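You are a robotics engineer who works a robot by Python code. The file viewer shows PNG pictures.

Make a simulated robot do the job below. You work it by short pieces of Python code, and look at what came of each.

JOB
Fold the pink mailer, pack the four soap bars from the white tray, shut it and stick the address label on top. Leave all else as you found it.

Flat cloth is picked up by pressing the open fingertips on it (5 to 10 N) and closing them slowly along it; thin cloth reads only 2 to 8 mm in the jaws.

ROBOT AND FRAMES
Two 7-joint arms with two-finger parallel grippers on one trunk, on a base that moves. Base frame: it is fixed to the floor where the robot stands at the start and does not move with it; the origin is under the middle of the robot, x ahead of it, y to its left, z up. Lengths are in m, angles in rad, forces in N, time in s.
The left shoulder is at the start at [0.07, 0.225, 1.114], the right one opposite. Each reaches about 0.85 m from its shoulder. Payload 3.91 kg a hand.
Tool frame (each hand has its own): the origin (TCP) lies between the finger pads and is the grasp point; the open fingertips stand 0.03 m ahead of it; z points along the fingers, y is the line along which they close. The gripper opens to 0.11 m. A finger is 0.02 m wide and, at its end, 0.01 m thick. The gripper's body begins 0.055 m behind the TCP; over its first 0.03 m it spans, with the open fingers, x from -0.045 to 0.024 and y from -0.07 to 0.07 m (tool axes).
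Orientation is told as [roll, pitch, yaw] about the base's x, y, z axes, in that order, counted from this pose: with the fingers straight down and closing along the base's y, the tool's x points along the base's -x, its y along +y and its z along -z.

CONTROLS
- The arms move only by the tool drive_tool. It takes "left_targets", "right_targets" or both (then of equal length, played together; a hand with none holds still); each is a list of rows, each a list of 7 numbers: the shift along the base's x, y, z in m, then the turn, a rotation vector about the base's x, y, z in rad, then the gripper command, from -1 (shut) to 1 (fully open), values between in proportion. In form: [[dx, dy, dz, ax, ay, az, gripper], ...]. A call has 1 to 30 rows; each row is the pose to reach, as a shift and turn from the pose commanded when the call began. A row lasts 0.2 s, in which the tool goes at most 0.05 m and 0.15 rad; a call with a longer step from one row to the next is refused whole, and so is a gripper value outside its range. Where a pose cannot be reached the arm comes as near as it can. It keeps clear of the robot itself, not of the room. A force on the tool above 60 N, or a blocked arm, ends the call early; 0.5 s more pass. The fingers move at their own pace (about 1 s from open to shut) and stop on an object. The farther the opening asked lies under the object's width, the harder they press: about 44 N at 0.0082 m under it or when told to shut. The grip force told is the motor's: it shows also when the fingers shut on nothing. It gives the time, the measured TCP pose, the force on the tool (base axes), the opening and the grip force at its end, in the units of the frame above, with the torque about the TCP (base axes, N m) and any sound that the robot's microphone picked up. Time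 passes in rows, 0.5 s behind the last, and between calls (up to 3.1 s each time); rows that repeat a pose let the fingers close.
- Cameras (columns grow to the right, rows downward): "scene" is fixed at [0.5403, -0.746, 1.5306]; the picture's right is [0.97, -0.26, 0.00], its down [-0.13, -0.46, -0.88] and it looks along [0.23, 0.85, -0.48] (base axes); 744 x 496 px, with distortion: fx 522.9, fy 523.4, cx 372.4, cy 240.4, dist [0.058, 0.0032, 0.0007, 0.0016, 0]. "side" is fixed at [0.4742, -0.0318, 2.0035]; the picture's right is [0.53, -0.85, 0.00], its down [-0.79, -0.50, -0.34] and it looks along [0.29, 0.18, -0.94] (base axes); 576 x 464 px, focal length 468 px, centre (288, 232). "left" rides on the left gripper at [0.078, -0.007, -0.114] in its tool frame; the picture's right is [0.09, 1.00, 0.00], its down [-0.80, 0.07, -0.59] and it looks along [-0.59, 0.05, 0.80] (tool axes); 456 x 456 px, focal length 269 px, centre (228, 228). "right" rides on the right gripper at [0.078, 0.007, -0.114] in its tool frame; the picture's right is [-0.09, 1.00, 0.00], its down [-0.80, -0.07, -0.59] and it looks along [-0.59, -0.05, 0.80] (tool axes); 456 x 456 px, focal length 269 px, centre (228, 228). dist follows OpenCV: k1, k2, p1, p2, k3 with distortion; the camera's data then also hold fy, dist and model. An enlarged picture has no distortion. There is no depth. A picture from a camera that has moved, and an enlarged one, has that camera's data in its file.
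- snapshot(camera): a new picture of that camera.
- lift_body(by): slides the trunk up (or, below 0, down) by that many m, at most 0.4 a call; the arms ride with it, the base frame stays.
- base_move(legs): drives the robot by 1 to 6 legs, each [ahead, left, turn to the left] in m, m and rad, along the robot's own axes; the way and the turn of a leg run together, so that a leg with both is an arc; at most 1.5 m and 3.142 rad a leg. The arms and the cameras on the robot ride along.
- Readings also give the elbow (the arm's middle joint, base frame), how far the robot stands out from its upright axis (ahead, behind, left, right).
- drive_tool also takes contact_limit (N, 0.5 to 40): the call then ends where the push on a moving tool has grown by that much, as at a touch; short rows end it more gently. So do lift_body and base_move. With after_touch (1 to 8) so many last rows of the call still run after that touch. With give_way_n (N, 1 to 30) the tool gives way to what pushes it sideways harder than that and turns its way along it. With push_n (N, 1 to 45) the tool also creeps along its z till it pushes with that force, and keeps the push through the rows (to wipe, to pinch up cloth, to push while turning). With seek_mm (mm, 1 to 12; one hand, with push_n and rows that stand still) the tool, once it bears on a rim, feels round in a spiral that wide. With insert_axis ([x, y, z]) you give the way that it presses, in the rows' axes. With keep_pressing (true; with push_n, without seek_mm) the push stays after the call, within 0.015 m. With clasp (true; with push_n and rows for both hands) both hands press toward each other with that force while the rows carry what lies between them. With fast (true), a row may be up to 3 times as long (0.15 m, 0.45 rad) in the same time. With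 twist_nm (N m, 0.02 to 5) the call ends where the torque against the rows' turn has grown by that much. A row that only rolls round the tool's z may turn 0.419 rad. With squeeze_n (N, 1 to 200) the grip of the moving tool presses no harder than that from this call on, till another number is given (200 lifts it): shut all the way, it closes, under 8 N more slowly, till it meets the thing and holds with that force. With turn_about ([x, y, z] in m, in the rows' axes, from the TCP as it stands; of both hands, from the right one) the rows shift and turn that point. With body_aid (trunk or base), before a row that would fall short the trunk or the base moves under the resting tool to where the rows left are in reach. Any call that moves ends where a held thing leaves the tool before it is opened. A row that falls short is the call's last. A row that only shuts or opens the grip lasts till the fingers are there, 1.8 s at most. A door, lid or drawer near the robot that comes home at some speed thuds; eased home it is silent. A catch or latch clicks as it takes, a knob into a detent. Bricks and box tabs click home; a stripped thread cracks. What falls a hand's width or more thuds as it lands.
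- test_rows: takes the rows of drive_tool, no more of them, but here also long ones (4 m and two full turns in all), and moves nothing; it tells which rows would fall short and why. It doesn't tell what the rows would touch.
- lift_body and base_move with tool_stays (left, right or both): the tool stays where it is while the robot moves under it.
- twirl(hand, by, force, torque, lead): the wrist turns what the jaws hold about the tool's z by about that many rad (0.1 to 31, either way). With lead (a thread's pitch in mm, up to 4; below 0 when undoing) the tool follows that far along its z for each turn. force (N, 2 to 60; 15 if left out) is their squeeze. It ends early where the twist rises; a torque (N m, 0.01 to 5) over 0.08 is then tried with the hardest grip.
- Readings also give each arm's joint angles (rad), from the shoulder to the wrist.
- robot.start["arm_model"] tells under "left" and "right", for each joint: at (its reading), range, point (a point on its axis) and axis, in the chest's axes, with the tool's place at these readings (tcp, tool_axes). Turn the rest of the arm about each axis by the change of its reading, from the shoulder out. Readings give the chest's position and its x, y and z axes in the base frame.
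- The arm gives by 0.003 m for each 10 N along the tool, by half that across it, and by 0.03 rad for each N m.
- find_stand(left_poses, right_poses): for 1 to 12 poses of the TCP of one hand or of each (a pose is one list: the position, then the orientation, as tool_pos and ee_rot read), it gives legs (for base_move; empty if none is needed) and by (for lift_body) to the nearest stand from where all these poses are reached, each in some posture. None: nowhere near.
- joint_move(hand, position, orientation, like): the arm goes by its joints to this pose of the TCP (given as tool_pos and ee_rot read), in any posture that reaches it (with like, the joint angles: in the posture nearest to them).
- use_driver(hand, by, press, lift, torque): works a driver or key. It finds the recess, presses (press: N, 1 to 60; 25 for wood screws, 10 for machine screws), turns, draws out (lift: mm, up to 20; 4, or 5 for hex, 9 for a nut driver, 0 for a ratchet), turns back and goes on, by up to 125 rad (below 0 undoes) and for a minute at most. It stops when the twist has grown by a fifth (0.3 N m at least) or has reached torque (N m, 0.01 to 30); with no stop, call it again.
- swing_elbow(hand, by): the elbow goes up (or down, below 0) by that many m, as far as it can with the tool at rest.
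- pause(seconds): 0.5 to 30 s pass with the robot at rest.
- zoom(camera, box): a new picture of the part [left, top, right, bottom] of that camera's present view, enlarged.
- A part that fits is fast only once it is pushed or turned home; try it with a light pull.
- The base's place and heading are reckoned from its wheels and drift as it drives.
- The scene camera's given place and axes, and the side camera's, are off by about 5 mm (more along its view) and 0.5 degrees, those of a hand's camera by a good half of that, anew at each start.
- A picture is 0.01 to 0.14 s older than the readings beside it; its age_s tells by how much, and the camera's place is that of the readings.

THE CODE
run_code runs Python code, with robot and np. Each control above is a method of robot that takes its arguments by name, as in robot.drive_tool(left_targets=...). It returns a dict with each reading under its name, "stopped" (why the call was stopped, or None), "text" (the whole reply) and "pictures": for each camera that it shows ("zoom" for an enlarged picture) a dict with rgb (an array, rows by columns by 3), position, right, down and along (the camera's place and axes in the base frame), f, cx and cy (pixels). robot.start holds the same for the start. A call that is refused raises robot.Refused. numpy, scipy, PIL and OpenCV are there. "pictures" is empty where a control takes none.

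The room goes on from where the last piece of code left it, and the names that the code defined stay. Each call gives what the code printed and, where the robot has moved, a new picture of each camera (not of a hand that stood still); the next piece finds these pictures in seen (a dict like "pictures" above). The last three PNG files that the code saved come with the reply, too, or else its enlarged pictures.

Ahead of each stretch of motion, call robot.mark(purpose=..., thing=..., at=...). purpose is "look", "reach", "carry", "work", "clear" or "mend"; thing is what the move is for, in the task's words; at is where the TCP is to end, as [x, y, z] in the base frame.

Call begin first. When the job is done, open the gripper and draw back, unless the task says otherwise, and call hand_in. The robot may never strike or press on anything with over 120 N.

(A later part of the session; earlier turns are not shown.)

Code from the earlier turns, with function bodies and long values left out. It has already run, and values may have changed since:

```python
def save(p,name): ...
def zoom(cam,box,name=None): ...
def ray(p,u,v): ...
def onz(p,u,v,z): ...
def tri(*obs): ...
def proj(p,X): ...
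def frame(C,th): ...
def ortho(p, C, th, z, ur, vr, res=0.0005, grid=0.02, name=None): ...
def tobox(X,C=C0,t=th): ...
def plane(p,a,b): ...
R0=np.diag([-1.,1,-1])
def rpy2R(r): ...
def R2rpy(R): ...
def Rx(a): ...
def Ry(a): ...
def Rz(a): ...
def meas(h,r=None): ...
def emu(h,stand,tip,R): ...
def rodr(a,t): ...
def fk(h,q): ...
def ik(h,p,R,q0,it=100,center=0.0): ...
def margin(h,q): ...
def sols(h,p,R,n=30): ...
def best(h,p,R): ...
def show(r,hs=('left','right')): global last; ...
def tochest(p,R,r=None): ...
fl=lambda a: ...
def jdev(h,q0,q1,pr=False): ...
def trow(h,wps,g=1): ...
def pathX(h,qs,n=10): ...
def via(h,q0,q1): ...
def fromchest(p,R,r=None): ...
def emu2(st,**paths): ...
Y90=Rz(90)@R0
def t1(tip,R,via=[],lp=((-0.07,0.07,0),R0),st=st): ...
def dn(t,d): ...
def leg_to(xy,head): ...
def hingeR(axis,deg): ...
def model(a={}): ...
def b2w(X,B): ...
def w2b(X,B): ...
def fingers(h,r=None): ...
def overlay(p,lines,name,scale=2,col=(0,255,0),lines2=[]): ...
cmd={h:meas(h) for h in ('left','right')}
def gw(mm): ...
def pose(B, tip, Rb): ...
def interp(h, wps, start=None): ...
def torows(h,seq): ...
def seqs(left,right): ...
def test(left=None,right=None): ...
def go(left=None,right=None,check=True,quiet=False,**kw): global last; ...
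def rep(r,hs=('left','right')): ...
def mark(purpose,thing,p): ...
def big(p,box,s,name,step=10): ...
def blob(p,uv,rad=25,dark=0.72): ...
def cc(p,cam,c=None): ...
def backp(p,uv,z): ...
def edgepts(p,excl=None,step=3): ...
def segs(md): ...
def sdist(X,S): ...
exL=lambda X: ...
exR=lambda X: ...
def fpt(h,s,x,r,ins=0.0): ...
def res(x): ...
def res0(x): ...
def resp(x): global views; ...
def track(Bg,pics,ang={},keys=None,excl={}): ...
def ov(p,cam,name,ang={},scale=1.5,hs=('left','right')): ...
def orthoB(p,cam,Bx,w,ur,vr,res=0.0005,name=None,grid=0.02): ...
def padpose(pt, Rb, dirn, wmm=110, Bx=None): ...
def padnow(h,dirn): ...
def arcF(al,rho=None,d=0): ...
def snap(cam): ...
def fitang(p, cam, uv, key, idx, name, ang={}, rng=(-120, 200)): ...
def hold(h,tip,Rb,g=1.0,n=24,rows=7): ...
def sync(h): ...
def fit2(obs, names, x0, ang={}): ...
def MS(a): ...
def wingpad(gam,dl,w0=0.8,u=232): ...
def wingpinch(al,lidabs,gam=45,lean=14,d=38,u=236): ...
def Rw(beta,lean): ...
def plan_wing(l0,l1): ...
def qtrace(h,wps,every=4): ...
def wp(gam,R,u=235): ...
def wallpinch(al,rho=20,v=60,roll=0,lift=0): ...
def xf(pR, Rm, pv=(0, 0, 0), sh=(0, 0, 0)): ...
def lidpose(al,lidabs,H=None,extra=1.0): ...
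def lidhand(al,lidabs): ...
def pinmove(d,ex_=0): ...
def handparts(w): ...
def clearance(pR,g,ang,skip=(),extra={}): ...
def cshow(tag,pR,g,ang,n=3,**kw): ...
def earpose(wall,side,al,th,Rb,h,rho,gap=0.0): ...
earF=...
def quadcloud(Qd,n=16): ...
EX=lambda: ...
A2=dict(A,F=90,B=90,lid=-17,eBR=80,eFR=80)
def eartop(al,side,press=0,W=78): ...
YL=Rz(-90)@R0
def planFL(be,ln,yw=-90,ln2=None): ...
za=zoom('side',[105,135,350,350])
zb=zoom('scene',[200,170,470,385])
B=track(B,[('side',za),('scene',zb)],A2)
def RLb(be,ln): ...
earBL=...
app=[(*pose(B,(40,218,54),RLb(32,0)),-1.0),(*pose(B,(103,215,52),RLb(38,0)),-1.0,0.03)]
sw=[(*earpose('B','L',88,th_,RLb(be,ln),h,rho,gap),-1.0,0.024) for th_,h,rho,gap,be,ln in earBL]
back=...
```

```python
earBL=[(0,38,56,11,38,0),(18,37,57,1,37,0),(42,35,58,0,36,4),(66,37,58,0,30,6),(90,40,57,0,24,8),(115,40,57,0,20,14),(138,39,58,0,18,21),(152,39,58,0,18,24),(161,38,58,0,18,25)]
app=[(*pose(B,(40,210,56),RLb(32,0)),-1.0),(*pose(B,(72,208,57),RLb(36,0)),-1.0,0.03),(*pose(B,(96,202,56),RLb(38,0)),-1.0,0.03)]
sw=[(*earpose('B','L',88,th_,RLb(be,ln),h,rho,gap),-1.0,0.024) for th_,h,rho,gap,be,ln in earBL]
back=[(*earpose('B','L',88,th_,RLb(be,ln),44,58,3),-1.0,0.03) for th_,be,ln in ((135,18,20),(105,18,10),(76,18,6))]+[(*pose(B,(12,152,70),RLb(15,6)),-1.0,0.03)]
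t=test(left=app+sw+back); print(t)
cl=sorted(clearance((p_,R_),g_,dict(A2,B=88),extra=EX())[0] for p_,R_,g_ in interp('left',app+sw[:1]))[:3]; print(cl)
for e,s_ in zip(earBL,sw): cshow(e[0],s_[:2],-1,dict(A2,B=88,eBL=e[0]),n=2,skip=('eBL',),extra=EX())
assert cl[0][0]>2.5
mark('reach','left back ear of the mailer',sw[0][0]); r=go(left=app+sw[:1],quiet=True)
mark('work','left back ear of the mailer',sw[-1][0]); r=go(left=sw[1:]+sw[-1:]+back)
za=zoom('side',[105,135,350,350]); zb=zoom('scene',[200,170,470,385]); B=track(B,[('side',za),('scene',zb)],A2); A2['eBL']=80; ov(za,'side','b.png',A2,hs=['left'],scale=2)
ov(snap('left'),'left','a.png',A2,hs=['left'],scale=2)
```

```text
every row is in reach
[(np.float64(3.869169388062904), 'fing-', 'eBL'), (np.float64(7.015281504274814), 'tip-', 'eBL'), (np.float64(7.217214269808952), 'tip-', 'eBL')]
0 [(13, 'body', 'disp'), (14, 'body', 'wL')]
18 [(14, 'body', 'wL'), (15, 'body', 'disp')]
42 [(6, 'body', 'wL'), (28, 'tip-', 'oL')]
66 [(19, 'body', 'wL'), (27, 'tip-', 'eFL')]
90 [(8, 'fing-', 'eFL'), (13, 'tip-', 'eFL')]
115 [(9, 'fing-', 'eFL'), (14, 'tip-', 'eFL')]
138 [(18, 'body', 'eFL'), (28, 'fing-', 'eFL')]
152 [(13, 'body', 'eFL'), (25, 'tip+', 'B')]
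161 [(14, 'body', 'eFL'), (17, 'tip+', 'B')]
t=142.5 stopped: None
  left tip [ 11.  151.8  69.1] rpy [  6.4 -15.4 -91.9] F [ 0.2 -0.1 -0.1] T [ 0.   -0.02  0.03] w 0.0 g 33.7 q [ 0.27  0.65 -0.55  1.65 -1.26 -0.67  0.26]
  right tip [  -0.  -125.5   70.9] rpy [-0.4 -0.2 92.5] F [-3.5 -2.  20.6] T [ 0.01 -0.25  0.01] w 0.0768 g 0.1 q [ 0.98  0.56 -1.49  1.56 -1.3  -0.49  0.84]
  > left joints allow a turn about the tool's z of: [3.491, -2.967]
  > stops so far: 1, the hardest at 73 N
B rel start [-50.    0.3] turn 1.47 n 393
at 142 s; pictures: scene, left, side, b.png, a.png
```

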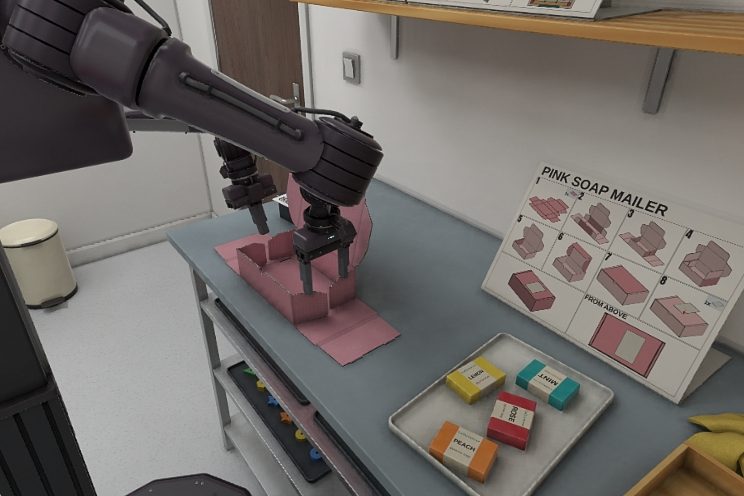

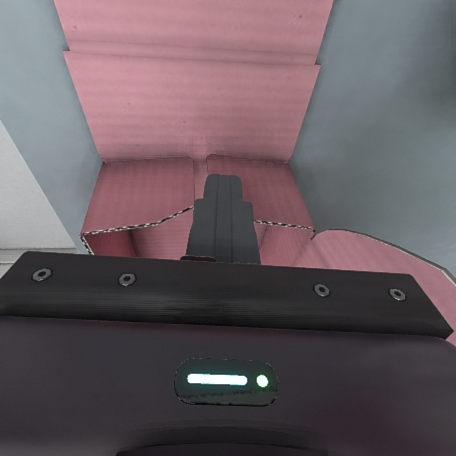

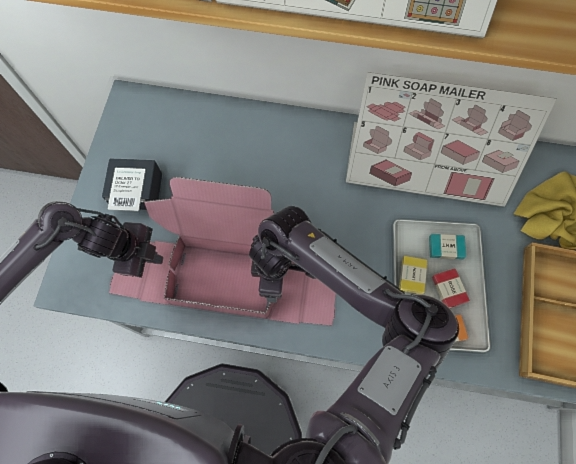

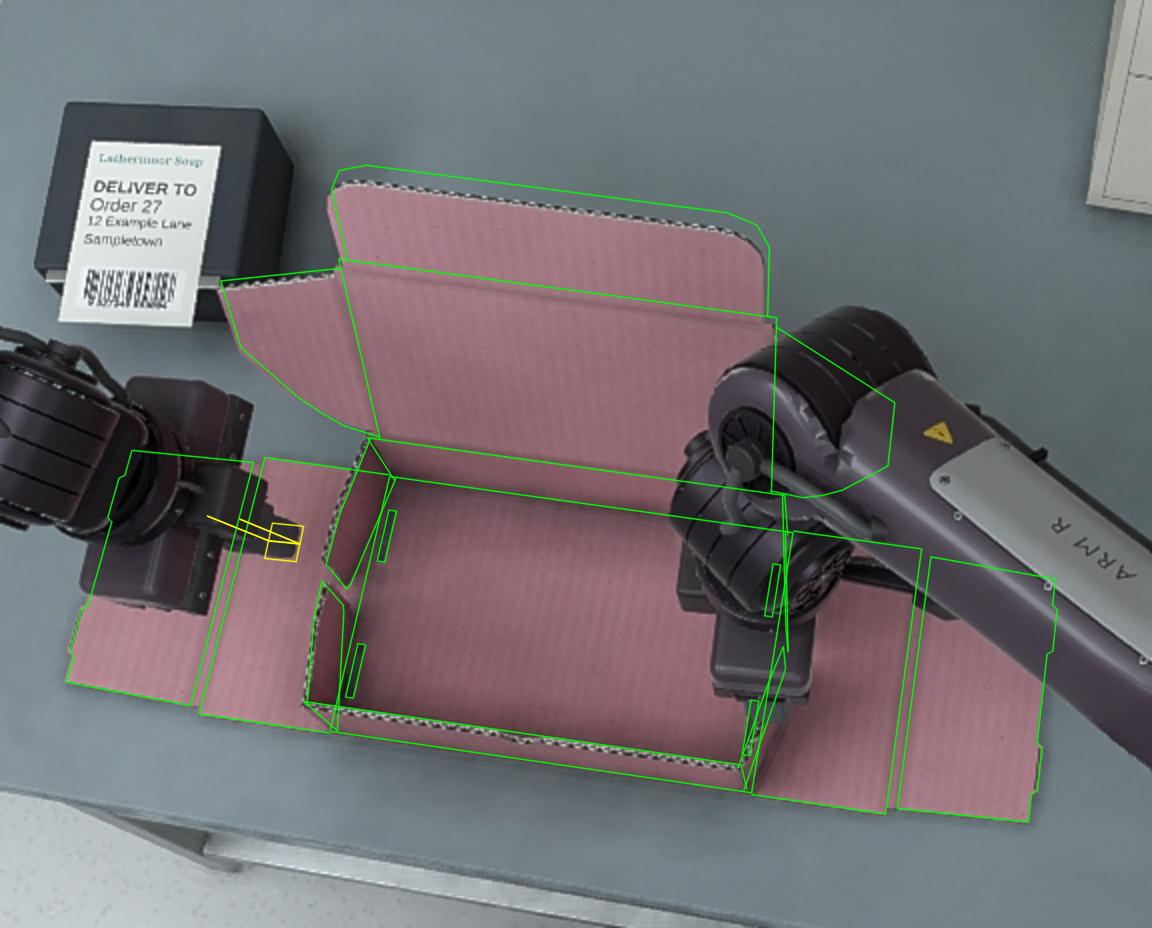

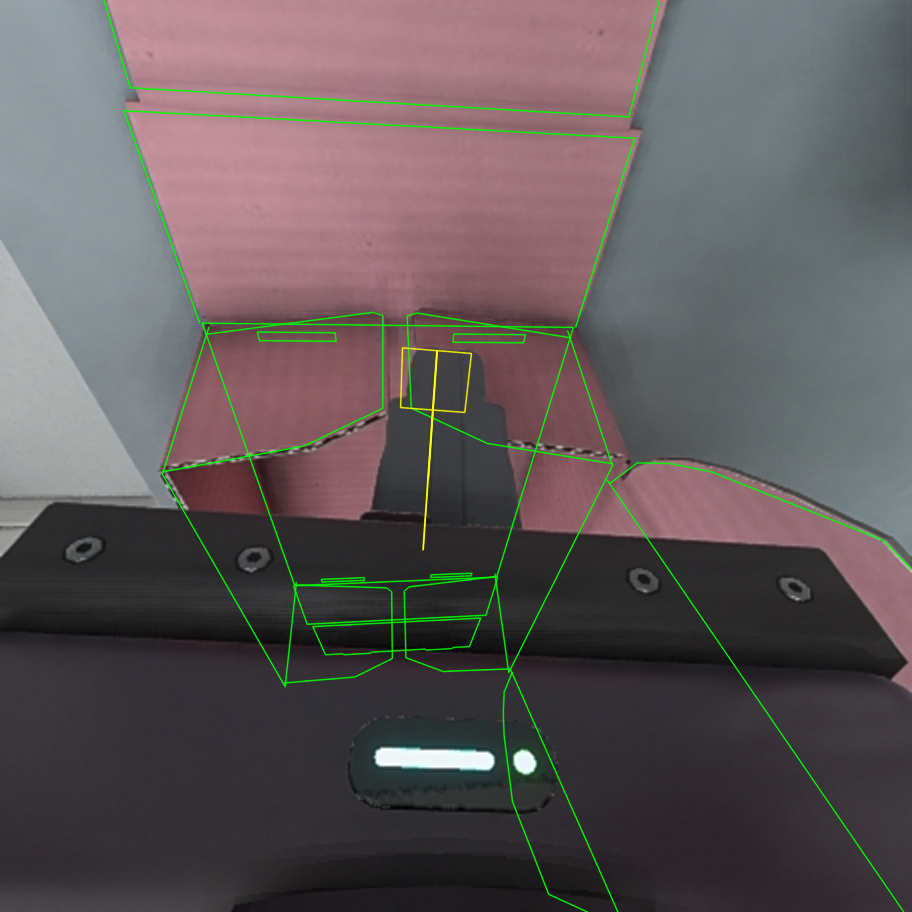

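```python
w=[(*pose(B,(4,140,90),Ry(-8)@Rx(-10)@Rz(-60)@R0),gw(25),0.025),(*pose(B,(1.3,122,84),Ry(-6)@Rx(-2)@Rz(-8)@R0),gw(50),0.025),(*pose(B,(1.3,121,55),R0),gw(50),0.02),(*pose(B,(1.3,119,14),R0),gw(44),0.016),(*pose(B,(1.3,118.3,5),R0),gw(40),0.005)]
print(test(left=w)); print(sorted(clearance((p_,R_),g_,A2,extra=EX())[0] for p_,R_,g_ in interp('left',w))[:3])
mark('reach','left ears of the mailer',w[-1][0]); r=go(left=w)
ov(snap('left'),'left','a.png',A2,hs=['left'],scale=2); ov(zoom('scene',[205,205,325,305]),'scene','b.png',A2,hs=['left'])
```

```text
every row is in reach
[(np.float64(2.0000000000000284), 'tip+', 'oL'), (np.float64(6.500000000000092), 'tip+', 'oL'), (np.float64(8.82368303031404), 'fing+', 'eFL')]
t=146.3 stopped: None
  left tip [  3.1 116.9   4.6] rpy [ 0.1 -0.2  0.1] F [ 0.5  0.3 -0.7] T [-0.01 -0.01 -0.01] w 0.04 g 0.0 q [ 0.73  0.51 -1.29  1.36 -1.19 -0.65  2.21]
  right tip [   0.  -125.6   70.9] rpy [-0.4 -0.2 92.4] F [-3.5 -0.6 20.8] T [ 0.04 -0.26 -0.01] w 0.0768 g 0.1 q [ 0.98  0.56 -1.49  1.56 -1.29 -0.49  0.84]
  > left joints allow a turn about the tool's z of: [5.934, -3.491]
  > stops so far: 1, the hardest at 73 N
at 146 s; pictures: scene, left, side, a.png, b.png
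```

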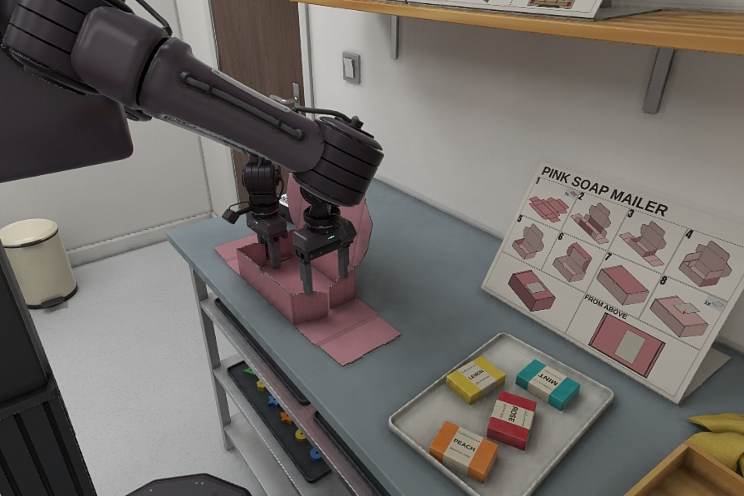

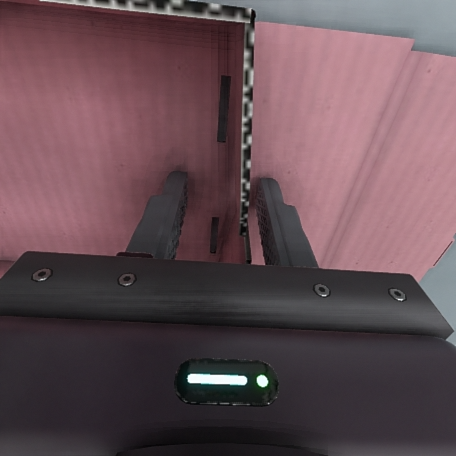

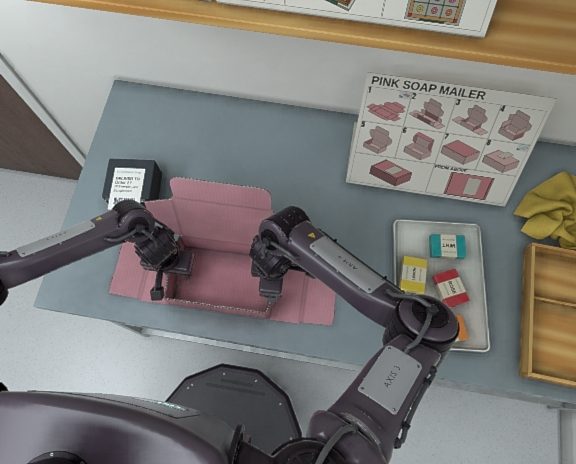

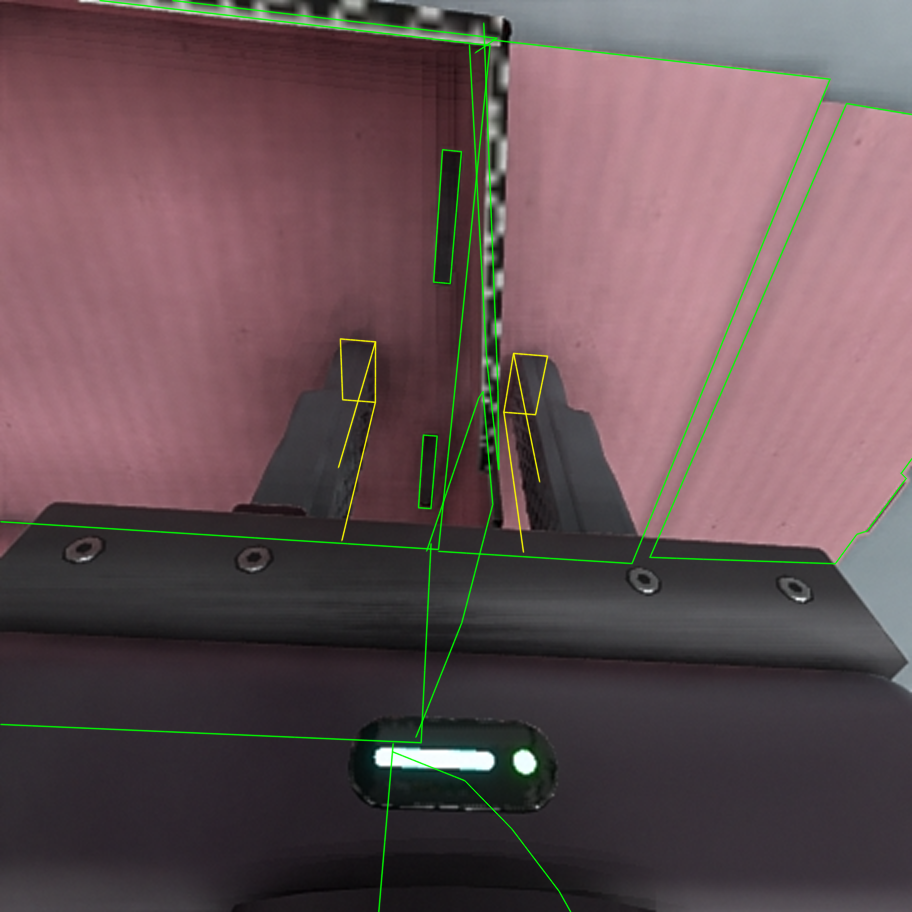

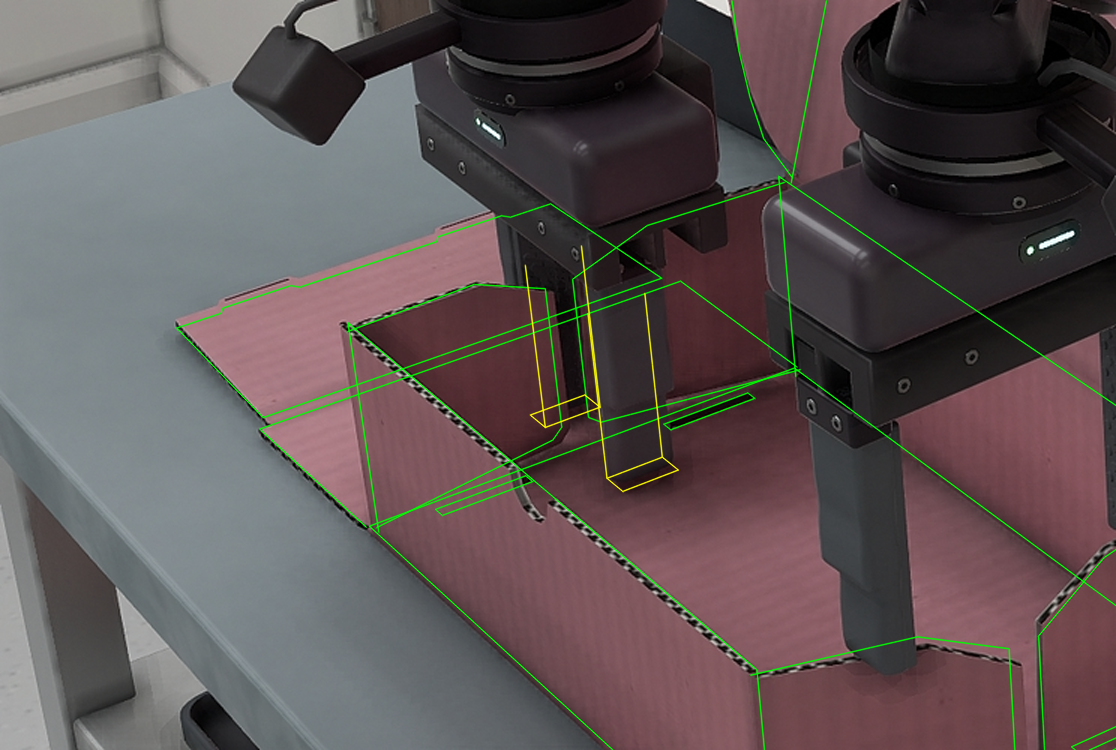

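```python
def shiftb(pR,sh): return xf(pR,np.eye(3),(0,0,0),sh)
c=shiftb(cmd['left'],(-2.2,1.0,0))
r=go(left=[(*c,gw(30)),(*c,gw(16)),(*c,gw(6)),(*c,-1.0),(*c,-1.0)],squeeze_n=200)
ov(snap('left'),'left','a.png',dict(A2,eFL=90,eBL=90),hs=['left'],scale=2); ov(zoom('scene',[225,225,305,295]),'scene','b.png',dict(A2,eFL=90,eBL=90),hs=['left'])
```

```text
t=147.9 stopped: None
  left tip [  0.8 119.7   4.8] rpy [ 0.1 -0.1  0. ] F [1.4 0.8 0.7] T [ 0.06 -0.03  0.04] w 0.0026 g 44.0 q [ 0.73  0.52 -1.29  1.37 -1.18 -0.65  2.21]
  right tip [  -0.1 -125.7   70.9] rpy [-0.4 -0.2 92.4] F [-3.9 -1.8 21.6] T [ 0.02 -0.29  0.02] w 0.0768 g 0.1 q [ 0.98  0.56 -1.49  1.56 -1.29 -0.49  0.84]
  > left joints allow a turn about the tool's z of: [5.934, -3.491]
  > stops so far: 1, the hardest at 73 N
at 148 s; pictures: scene, left, side, a.png, b.png
```

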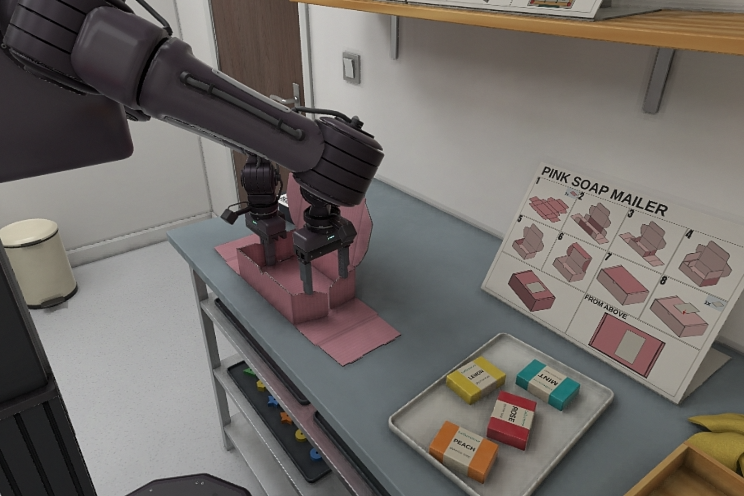

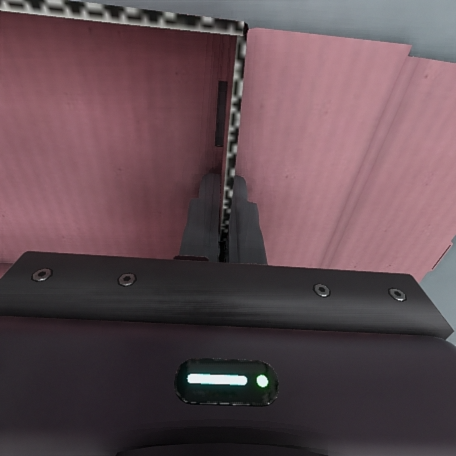

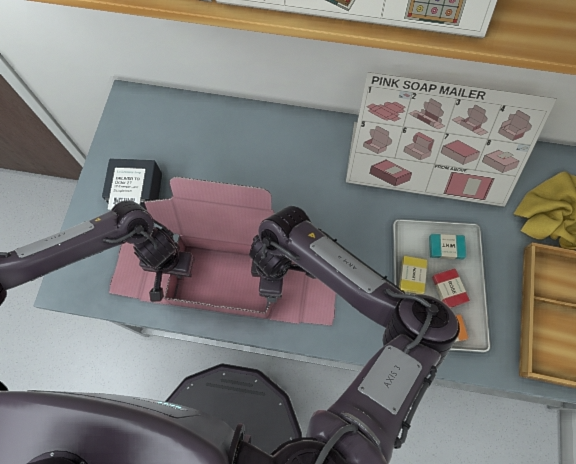

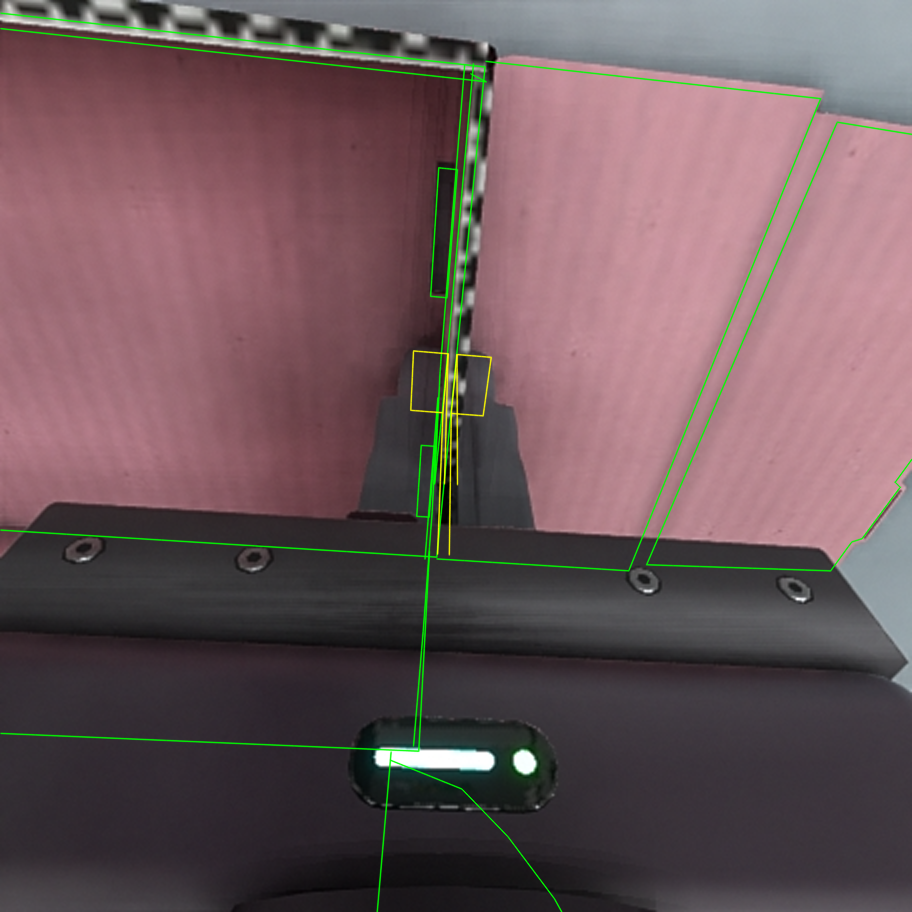

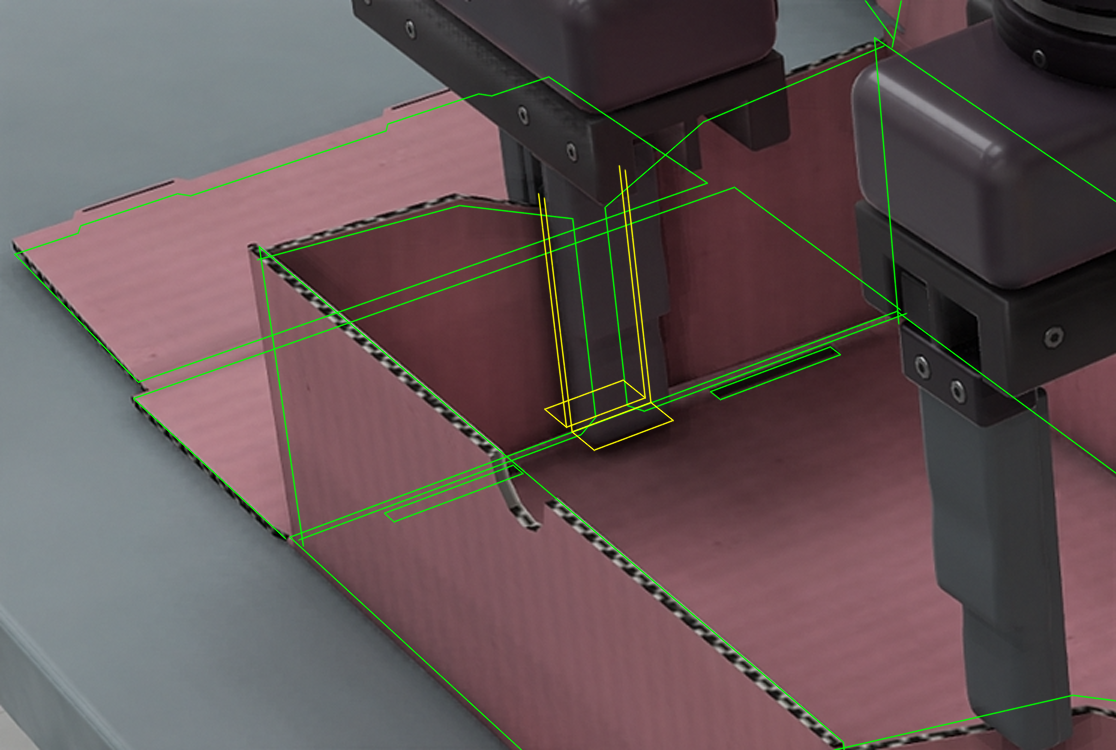

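```python
sync('right'); cmd['left']=meas('left')
def RS(beta,lean=0,s=-1): return Rx(-s*beta)@Ry(-lean)@R0
def spad(y,w_,beta,W=110,s=-1,u=0,lean=0): return padpose((u,s*(121-y),w_),RS(beta,lean,s),(0,-s,0),wmm=W)
A3=dict(A2,eFL=90,eBL=90)
w=[(*pose(B,(0,-126,77),Y90),gw(78),0.004),(*pose(B,(0,-132,92),Y90),gw(80),0.015),(*pose(B,(-4,-190,100),Rx(12)@Rz(60)@R0),gw(100),0.03),(*spad(-172,40,25),1.0,0.03),(*spad(-172,9,25),1.0,0.016)]
print(test(right=w)); print(sorted(clearance((p_,R_),g_,A3)[0] for p_,R_,g_ in interp('right',w)[3:])[:3])
mark('reach','right side wall of the mailer',w[-1][0]); r=go(right=w)
za=zoom('side',[105,135,350,350]); zb=zoom('scene',[200,170,470,385]); B=track(B,[('side',za),('scene',zb)],A3); ov(zb,'scene','b.png',A3,hs=['right'])
ov(za,'side','a.png',A3,hs=['right'],scale=2)
```

```text
every row is in reach
[(np.float64(3.250000000000007), 'tip+', 'eFR'), (np.float64(4.773817382593009), 'tip-', 'table'), (np.float64(10.54592605308542), 'tip+', 'eFR')]
t=152.6 stopped: None
  left tip [  1.  117.7   4.5] rpy [ 0.  -0.1  0. ] F [-0.6  0.1 -0.6] T [-0.05  0.    0.01] w 0.0026 g 44.0 q [ 0.72  0.52 -1.29  1.38 -1.18 -0.65  2.21]
  right tip [  -1.4 -245.1   30.5] rpy [26.2  0.3 -0.1] F [ 0.8  0.2 -0.1] T [-0.02 -0.04 -0.02] w 0.1082 g 0.0 q [ 0.71  0.96 -1.28  1.42 -0.93  0.07  1.82]
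  > right joints allow a turn about the tool's z of: [1.396, -5.236]
  > stops so far: 1, the hardest at 73 N
B rel start [-49.1   0.2] turn 1.26 n 407
at 153 s; pictures: scene, right, side, b.png, a.png
```

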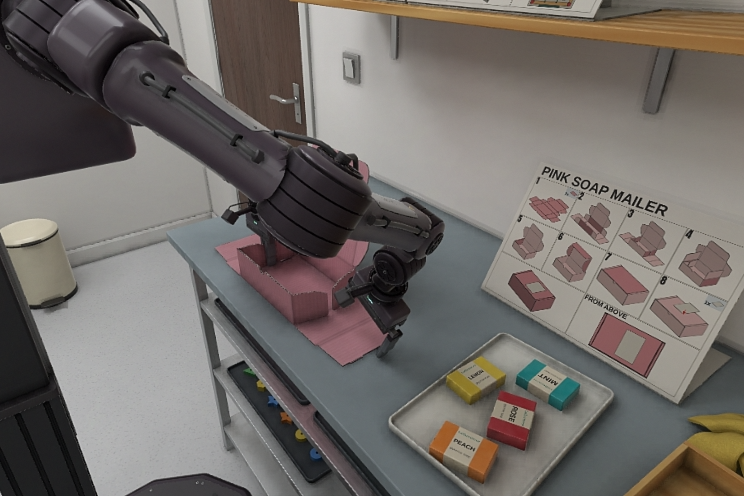

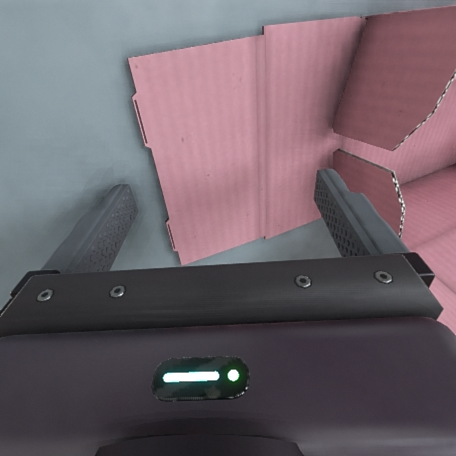

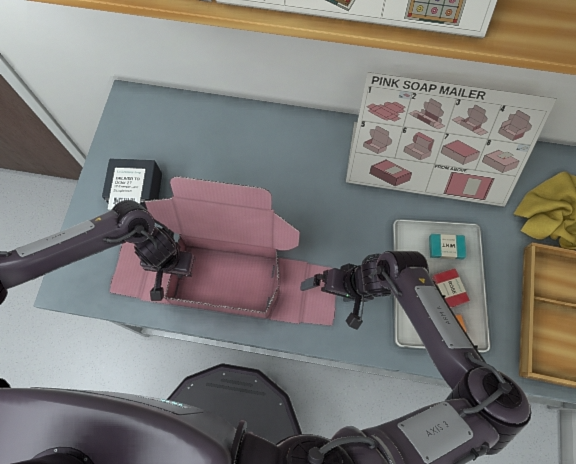

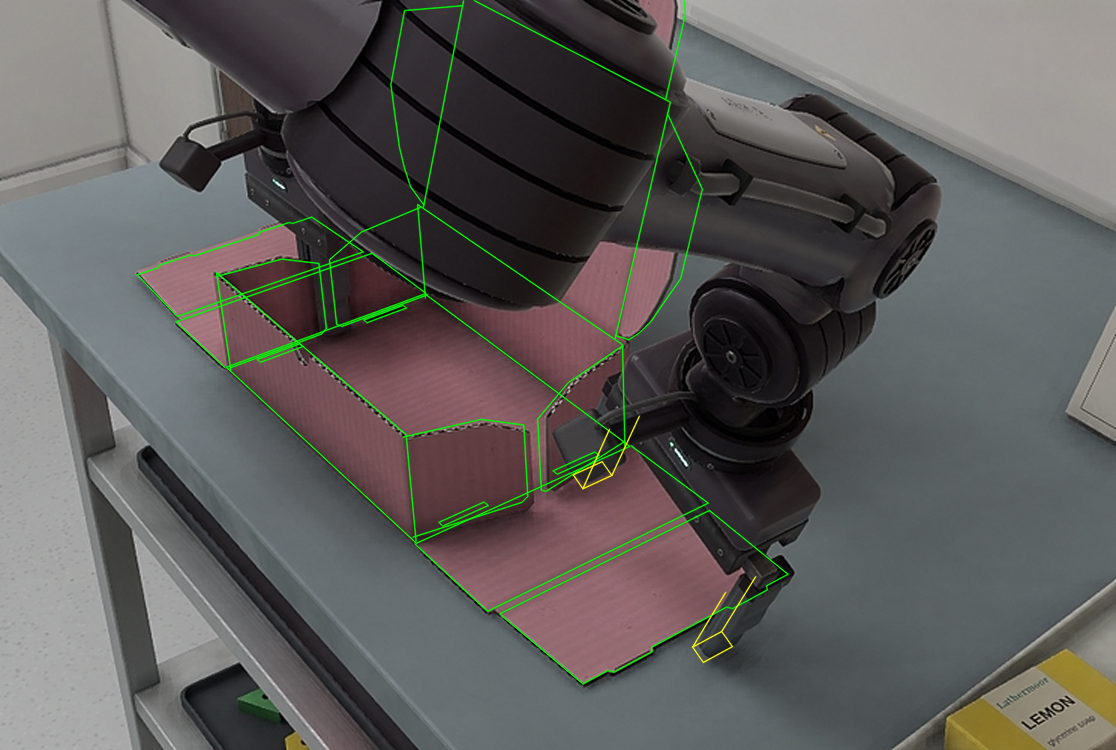

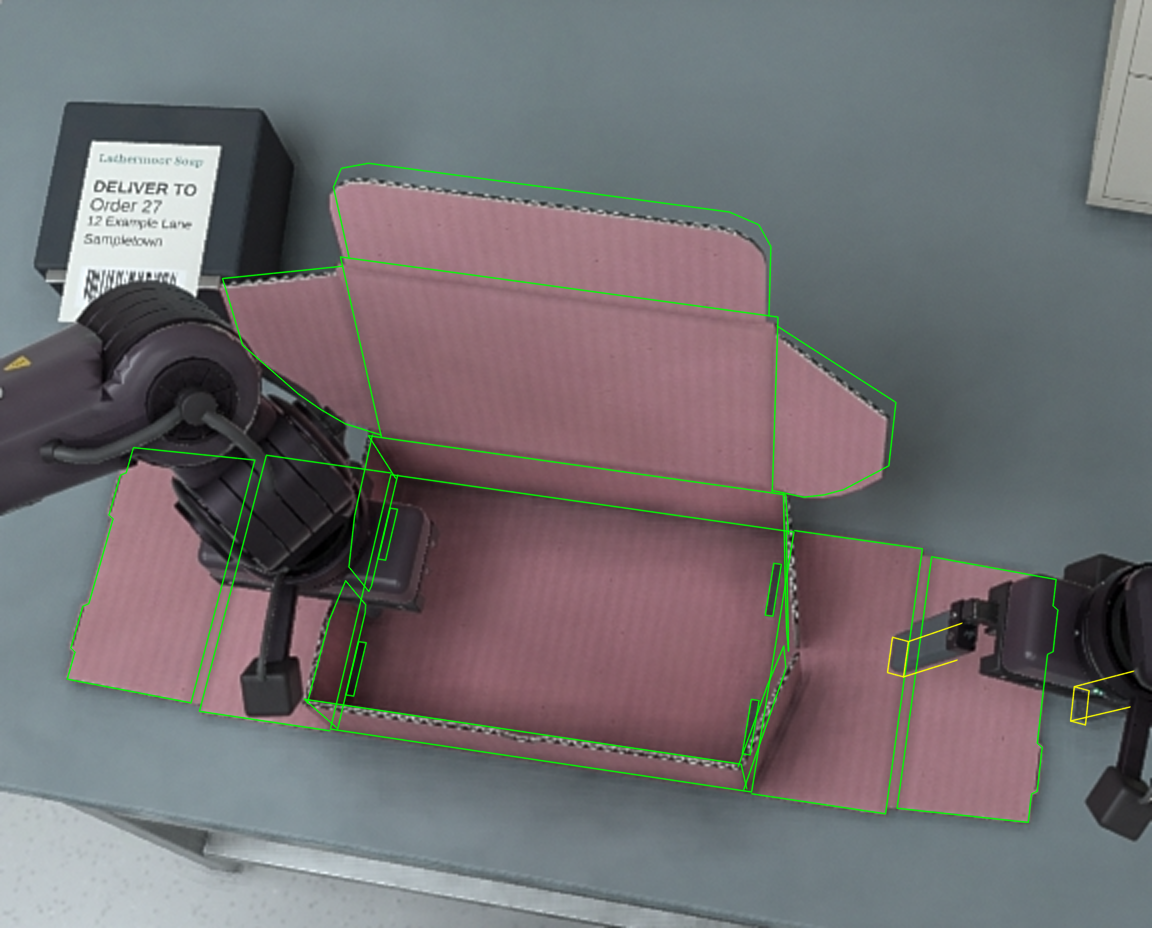

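```python
cmd['right']=meas('right'); HL=cmd['left']
def rollL(s): return xf(HL,Rx(-5*s),(0,121,0),(0,0,1.5*s))
mark('work','right side wall of the mailer',spad(-125,14,25)[0])
r=go(left=[(*rollL(s),-1.0) for s in (0.15,0.45,0.75,0.95,1)],right=[(*spad(-170,7.5,25),1.0)],quiet=True)
save(snap('right'),'a.png'); zoom('scene',[280,280,420,380],'b.png'); rep(r)
```

```text
t=154.6 stopped: None
  left tip [ -0.3 119.9   4.8] rpy [-4.6 -0.1  0.1] F [-0.   0.9 -0.5] T [0.15 0.03 0.01] w 0.0026 g 44.1 q [ 0.7   0.59 -1.27  1.43 -1.12 -0.58  2.15]
  right tip [   1.5 -239.7   30.5] rpy [24.7  0.1 -0.1] F [-0.1 -0.3  0.3] T [0.02 0.01 0.01] w 0.1082 g 0.1 q [ 0.71  0.96 -1.28  1.44 -0.92  0.02  1.83]
  > left joints allow a turn about the tool's z of: [5.76, -3.316]
  > right joints allow a turn about the tool's z of: [1.222, -5.236]
  > stops so far: 1, the hardest at 73 N
at 155 s; pictures: scene, right, left, side, a.png, b.png
```

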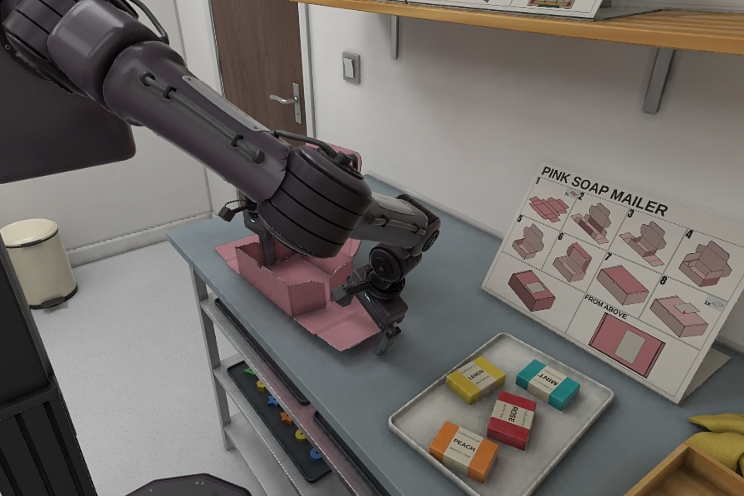

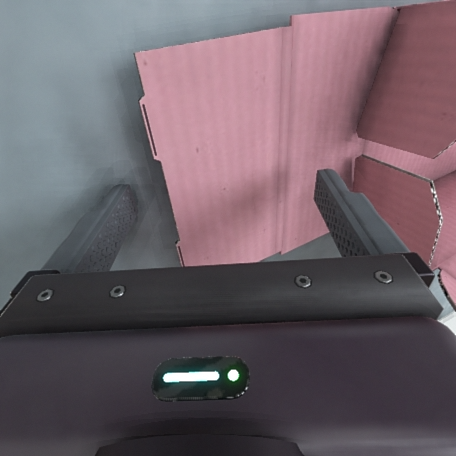

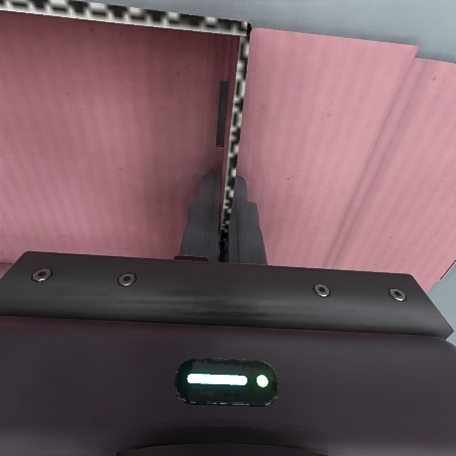

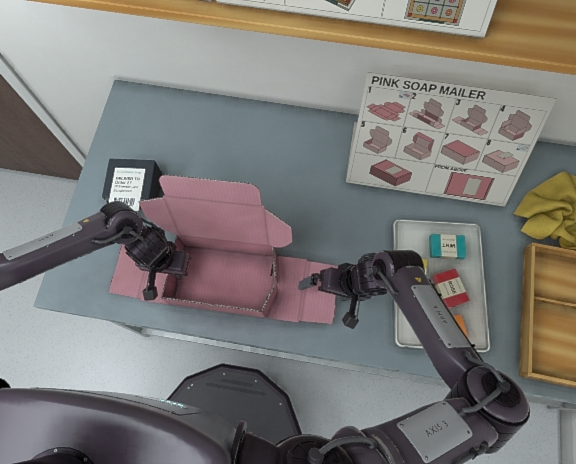

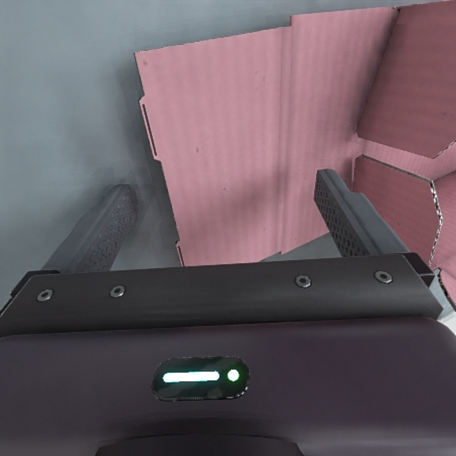

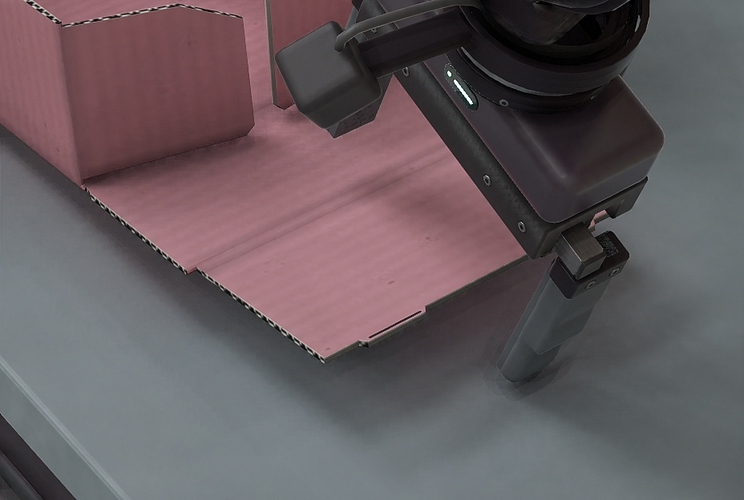

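```python
def inner_pt(al,gam,rho,s=-1):
    # point on the inner panel's outer face, rho from its crease: (y inward, w)
    M=MS({'oR':al,'iR':gam})['iR']; c=M@[0,-203-rho,0,1]; return np.array([c[1]+121,c[2]])
def padedge(al,gam,beta,e):   # pad's face against the free edge, tip e beyond it
    b=np.radians(beta); return inner_pt(al,gam,73.5)+e*np.array([np.sin(b),-np.cos(b)])+1.5*np.array([np.cos(b),np.sin(b)])
def padface(al,gam,rho,beta):
    b=np.radians(beta); return inner_pt(al,gam,rho)+1.0*np.array([np.cos(b),np.sin(b)])
mark('work','right side wall of the mailer',spad(*padface(0,150,55,25),25)[0])
Rs=[(*spad(-157,8,31),1.0),(*spad(-146,8.5,35),1.0),(*spad(-139,11,35),1.0),(*spad(*padedge(0,27,35,21),35),1.0),(*spad(*padedge(0,34,33,21),33),1.0),(*spad(*padedge(0,42,31,20),31),1.0),(*spad(*padedge(0,50,29,20),29),1.0)]
Ls=[(*rollL(s),-1.0) for s in (1,1,1,0.8,0.45,0.15,0)]
r=go(left=Ls,right=Rs)
p,R=cmd['left']; r=go(left=[(p-[0,0,0.002],R,-1.0)]*6,push_n=16,keep_pressing=True); sync('left')
za=zoom('side',[105,135,350,350]); zb=zoom('scene',[200,170,470,385]); A3.update(eFR=73,eBR=73,wR=22,iR=50); B=track(B,[('side',za),('scene',zb)],A3); ov(zb,'scene','b.png',A3,hs=['right'])
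ov(snap('right'),'right','a.png',A3,hs=['right'],scale=2)
```

```text
t=156.4 stopped: None
  left tip [ -0.5 119.5   3.6] rpy [-0.3 -0.1  0. ] F [-0.4  1.3  1.2] T [-0.2  -0.12 -0.04] w 0.0026 g 43.7 q [ 0.72  0.53 -1.29  1.39 -1.17 -0.65  2.19]
  right tip [   1.1 -191.4   69.7] rpy [28.6 -0.1 -0.2] F [-0.2 -1.9 -0.8] T [-0.05  0.01  0.02] w 0.1079 g 1.3 q [ 0.72  0.96 -1.25  1.57 -0.94  0.02  1.95]
  > left joints allow a turn about the tool's z of: [5.934, -3.491]
  > right joints allow a turn about the tool's z of: [1.222, -5.411]
  > stops so far: 1, the hardest at 73 N
t=157.8 stopped: None
  left tip [  0.5 119.    4.4] rpy [-0.3 -0.3 -0.1] F [-3.   1.8 15.6] T [-0.16 -0.73 -0.03] w 0.0026 g 44.1 q [ 0.72  0.52 -1.29  1.38 -1.17 -0.65  2.19]
  right tip [   1.1 -192.1   68.8] rpy [28.9 -0.3 -0.1] F [ 0.8 -2.  -0.7] T [-0.01  0.04  0.02] w 0.1079 g 0.6 q [ 0.73  0.96 -1.25  1.57 -0.94  0.02  1.94]
  > left joints allow a turn about the tool's z of: [5.76, -3.491]
  > stops so far: 1, the hardest at 73 N
B rel start [-49.5   4.6] turn 1.35 n 289
at 158 s; pictures: scene, right, left, side, b.png, a.png
```

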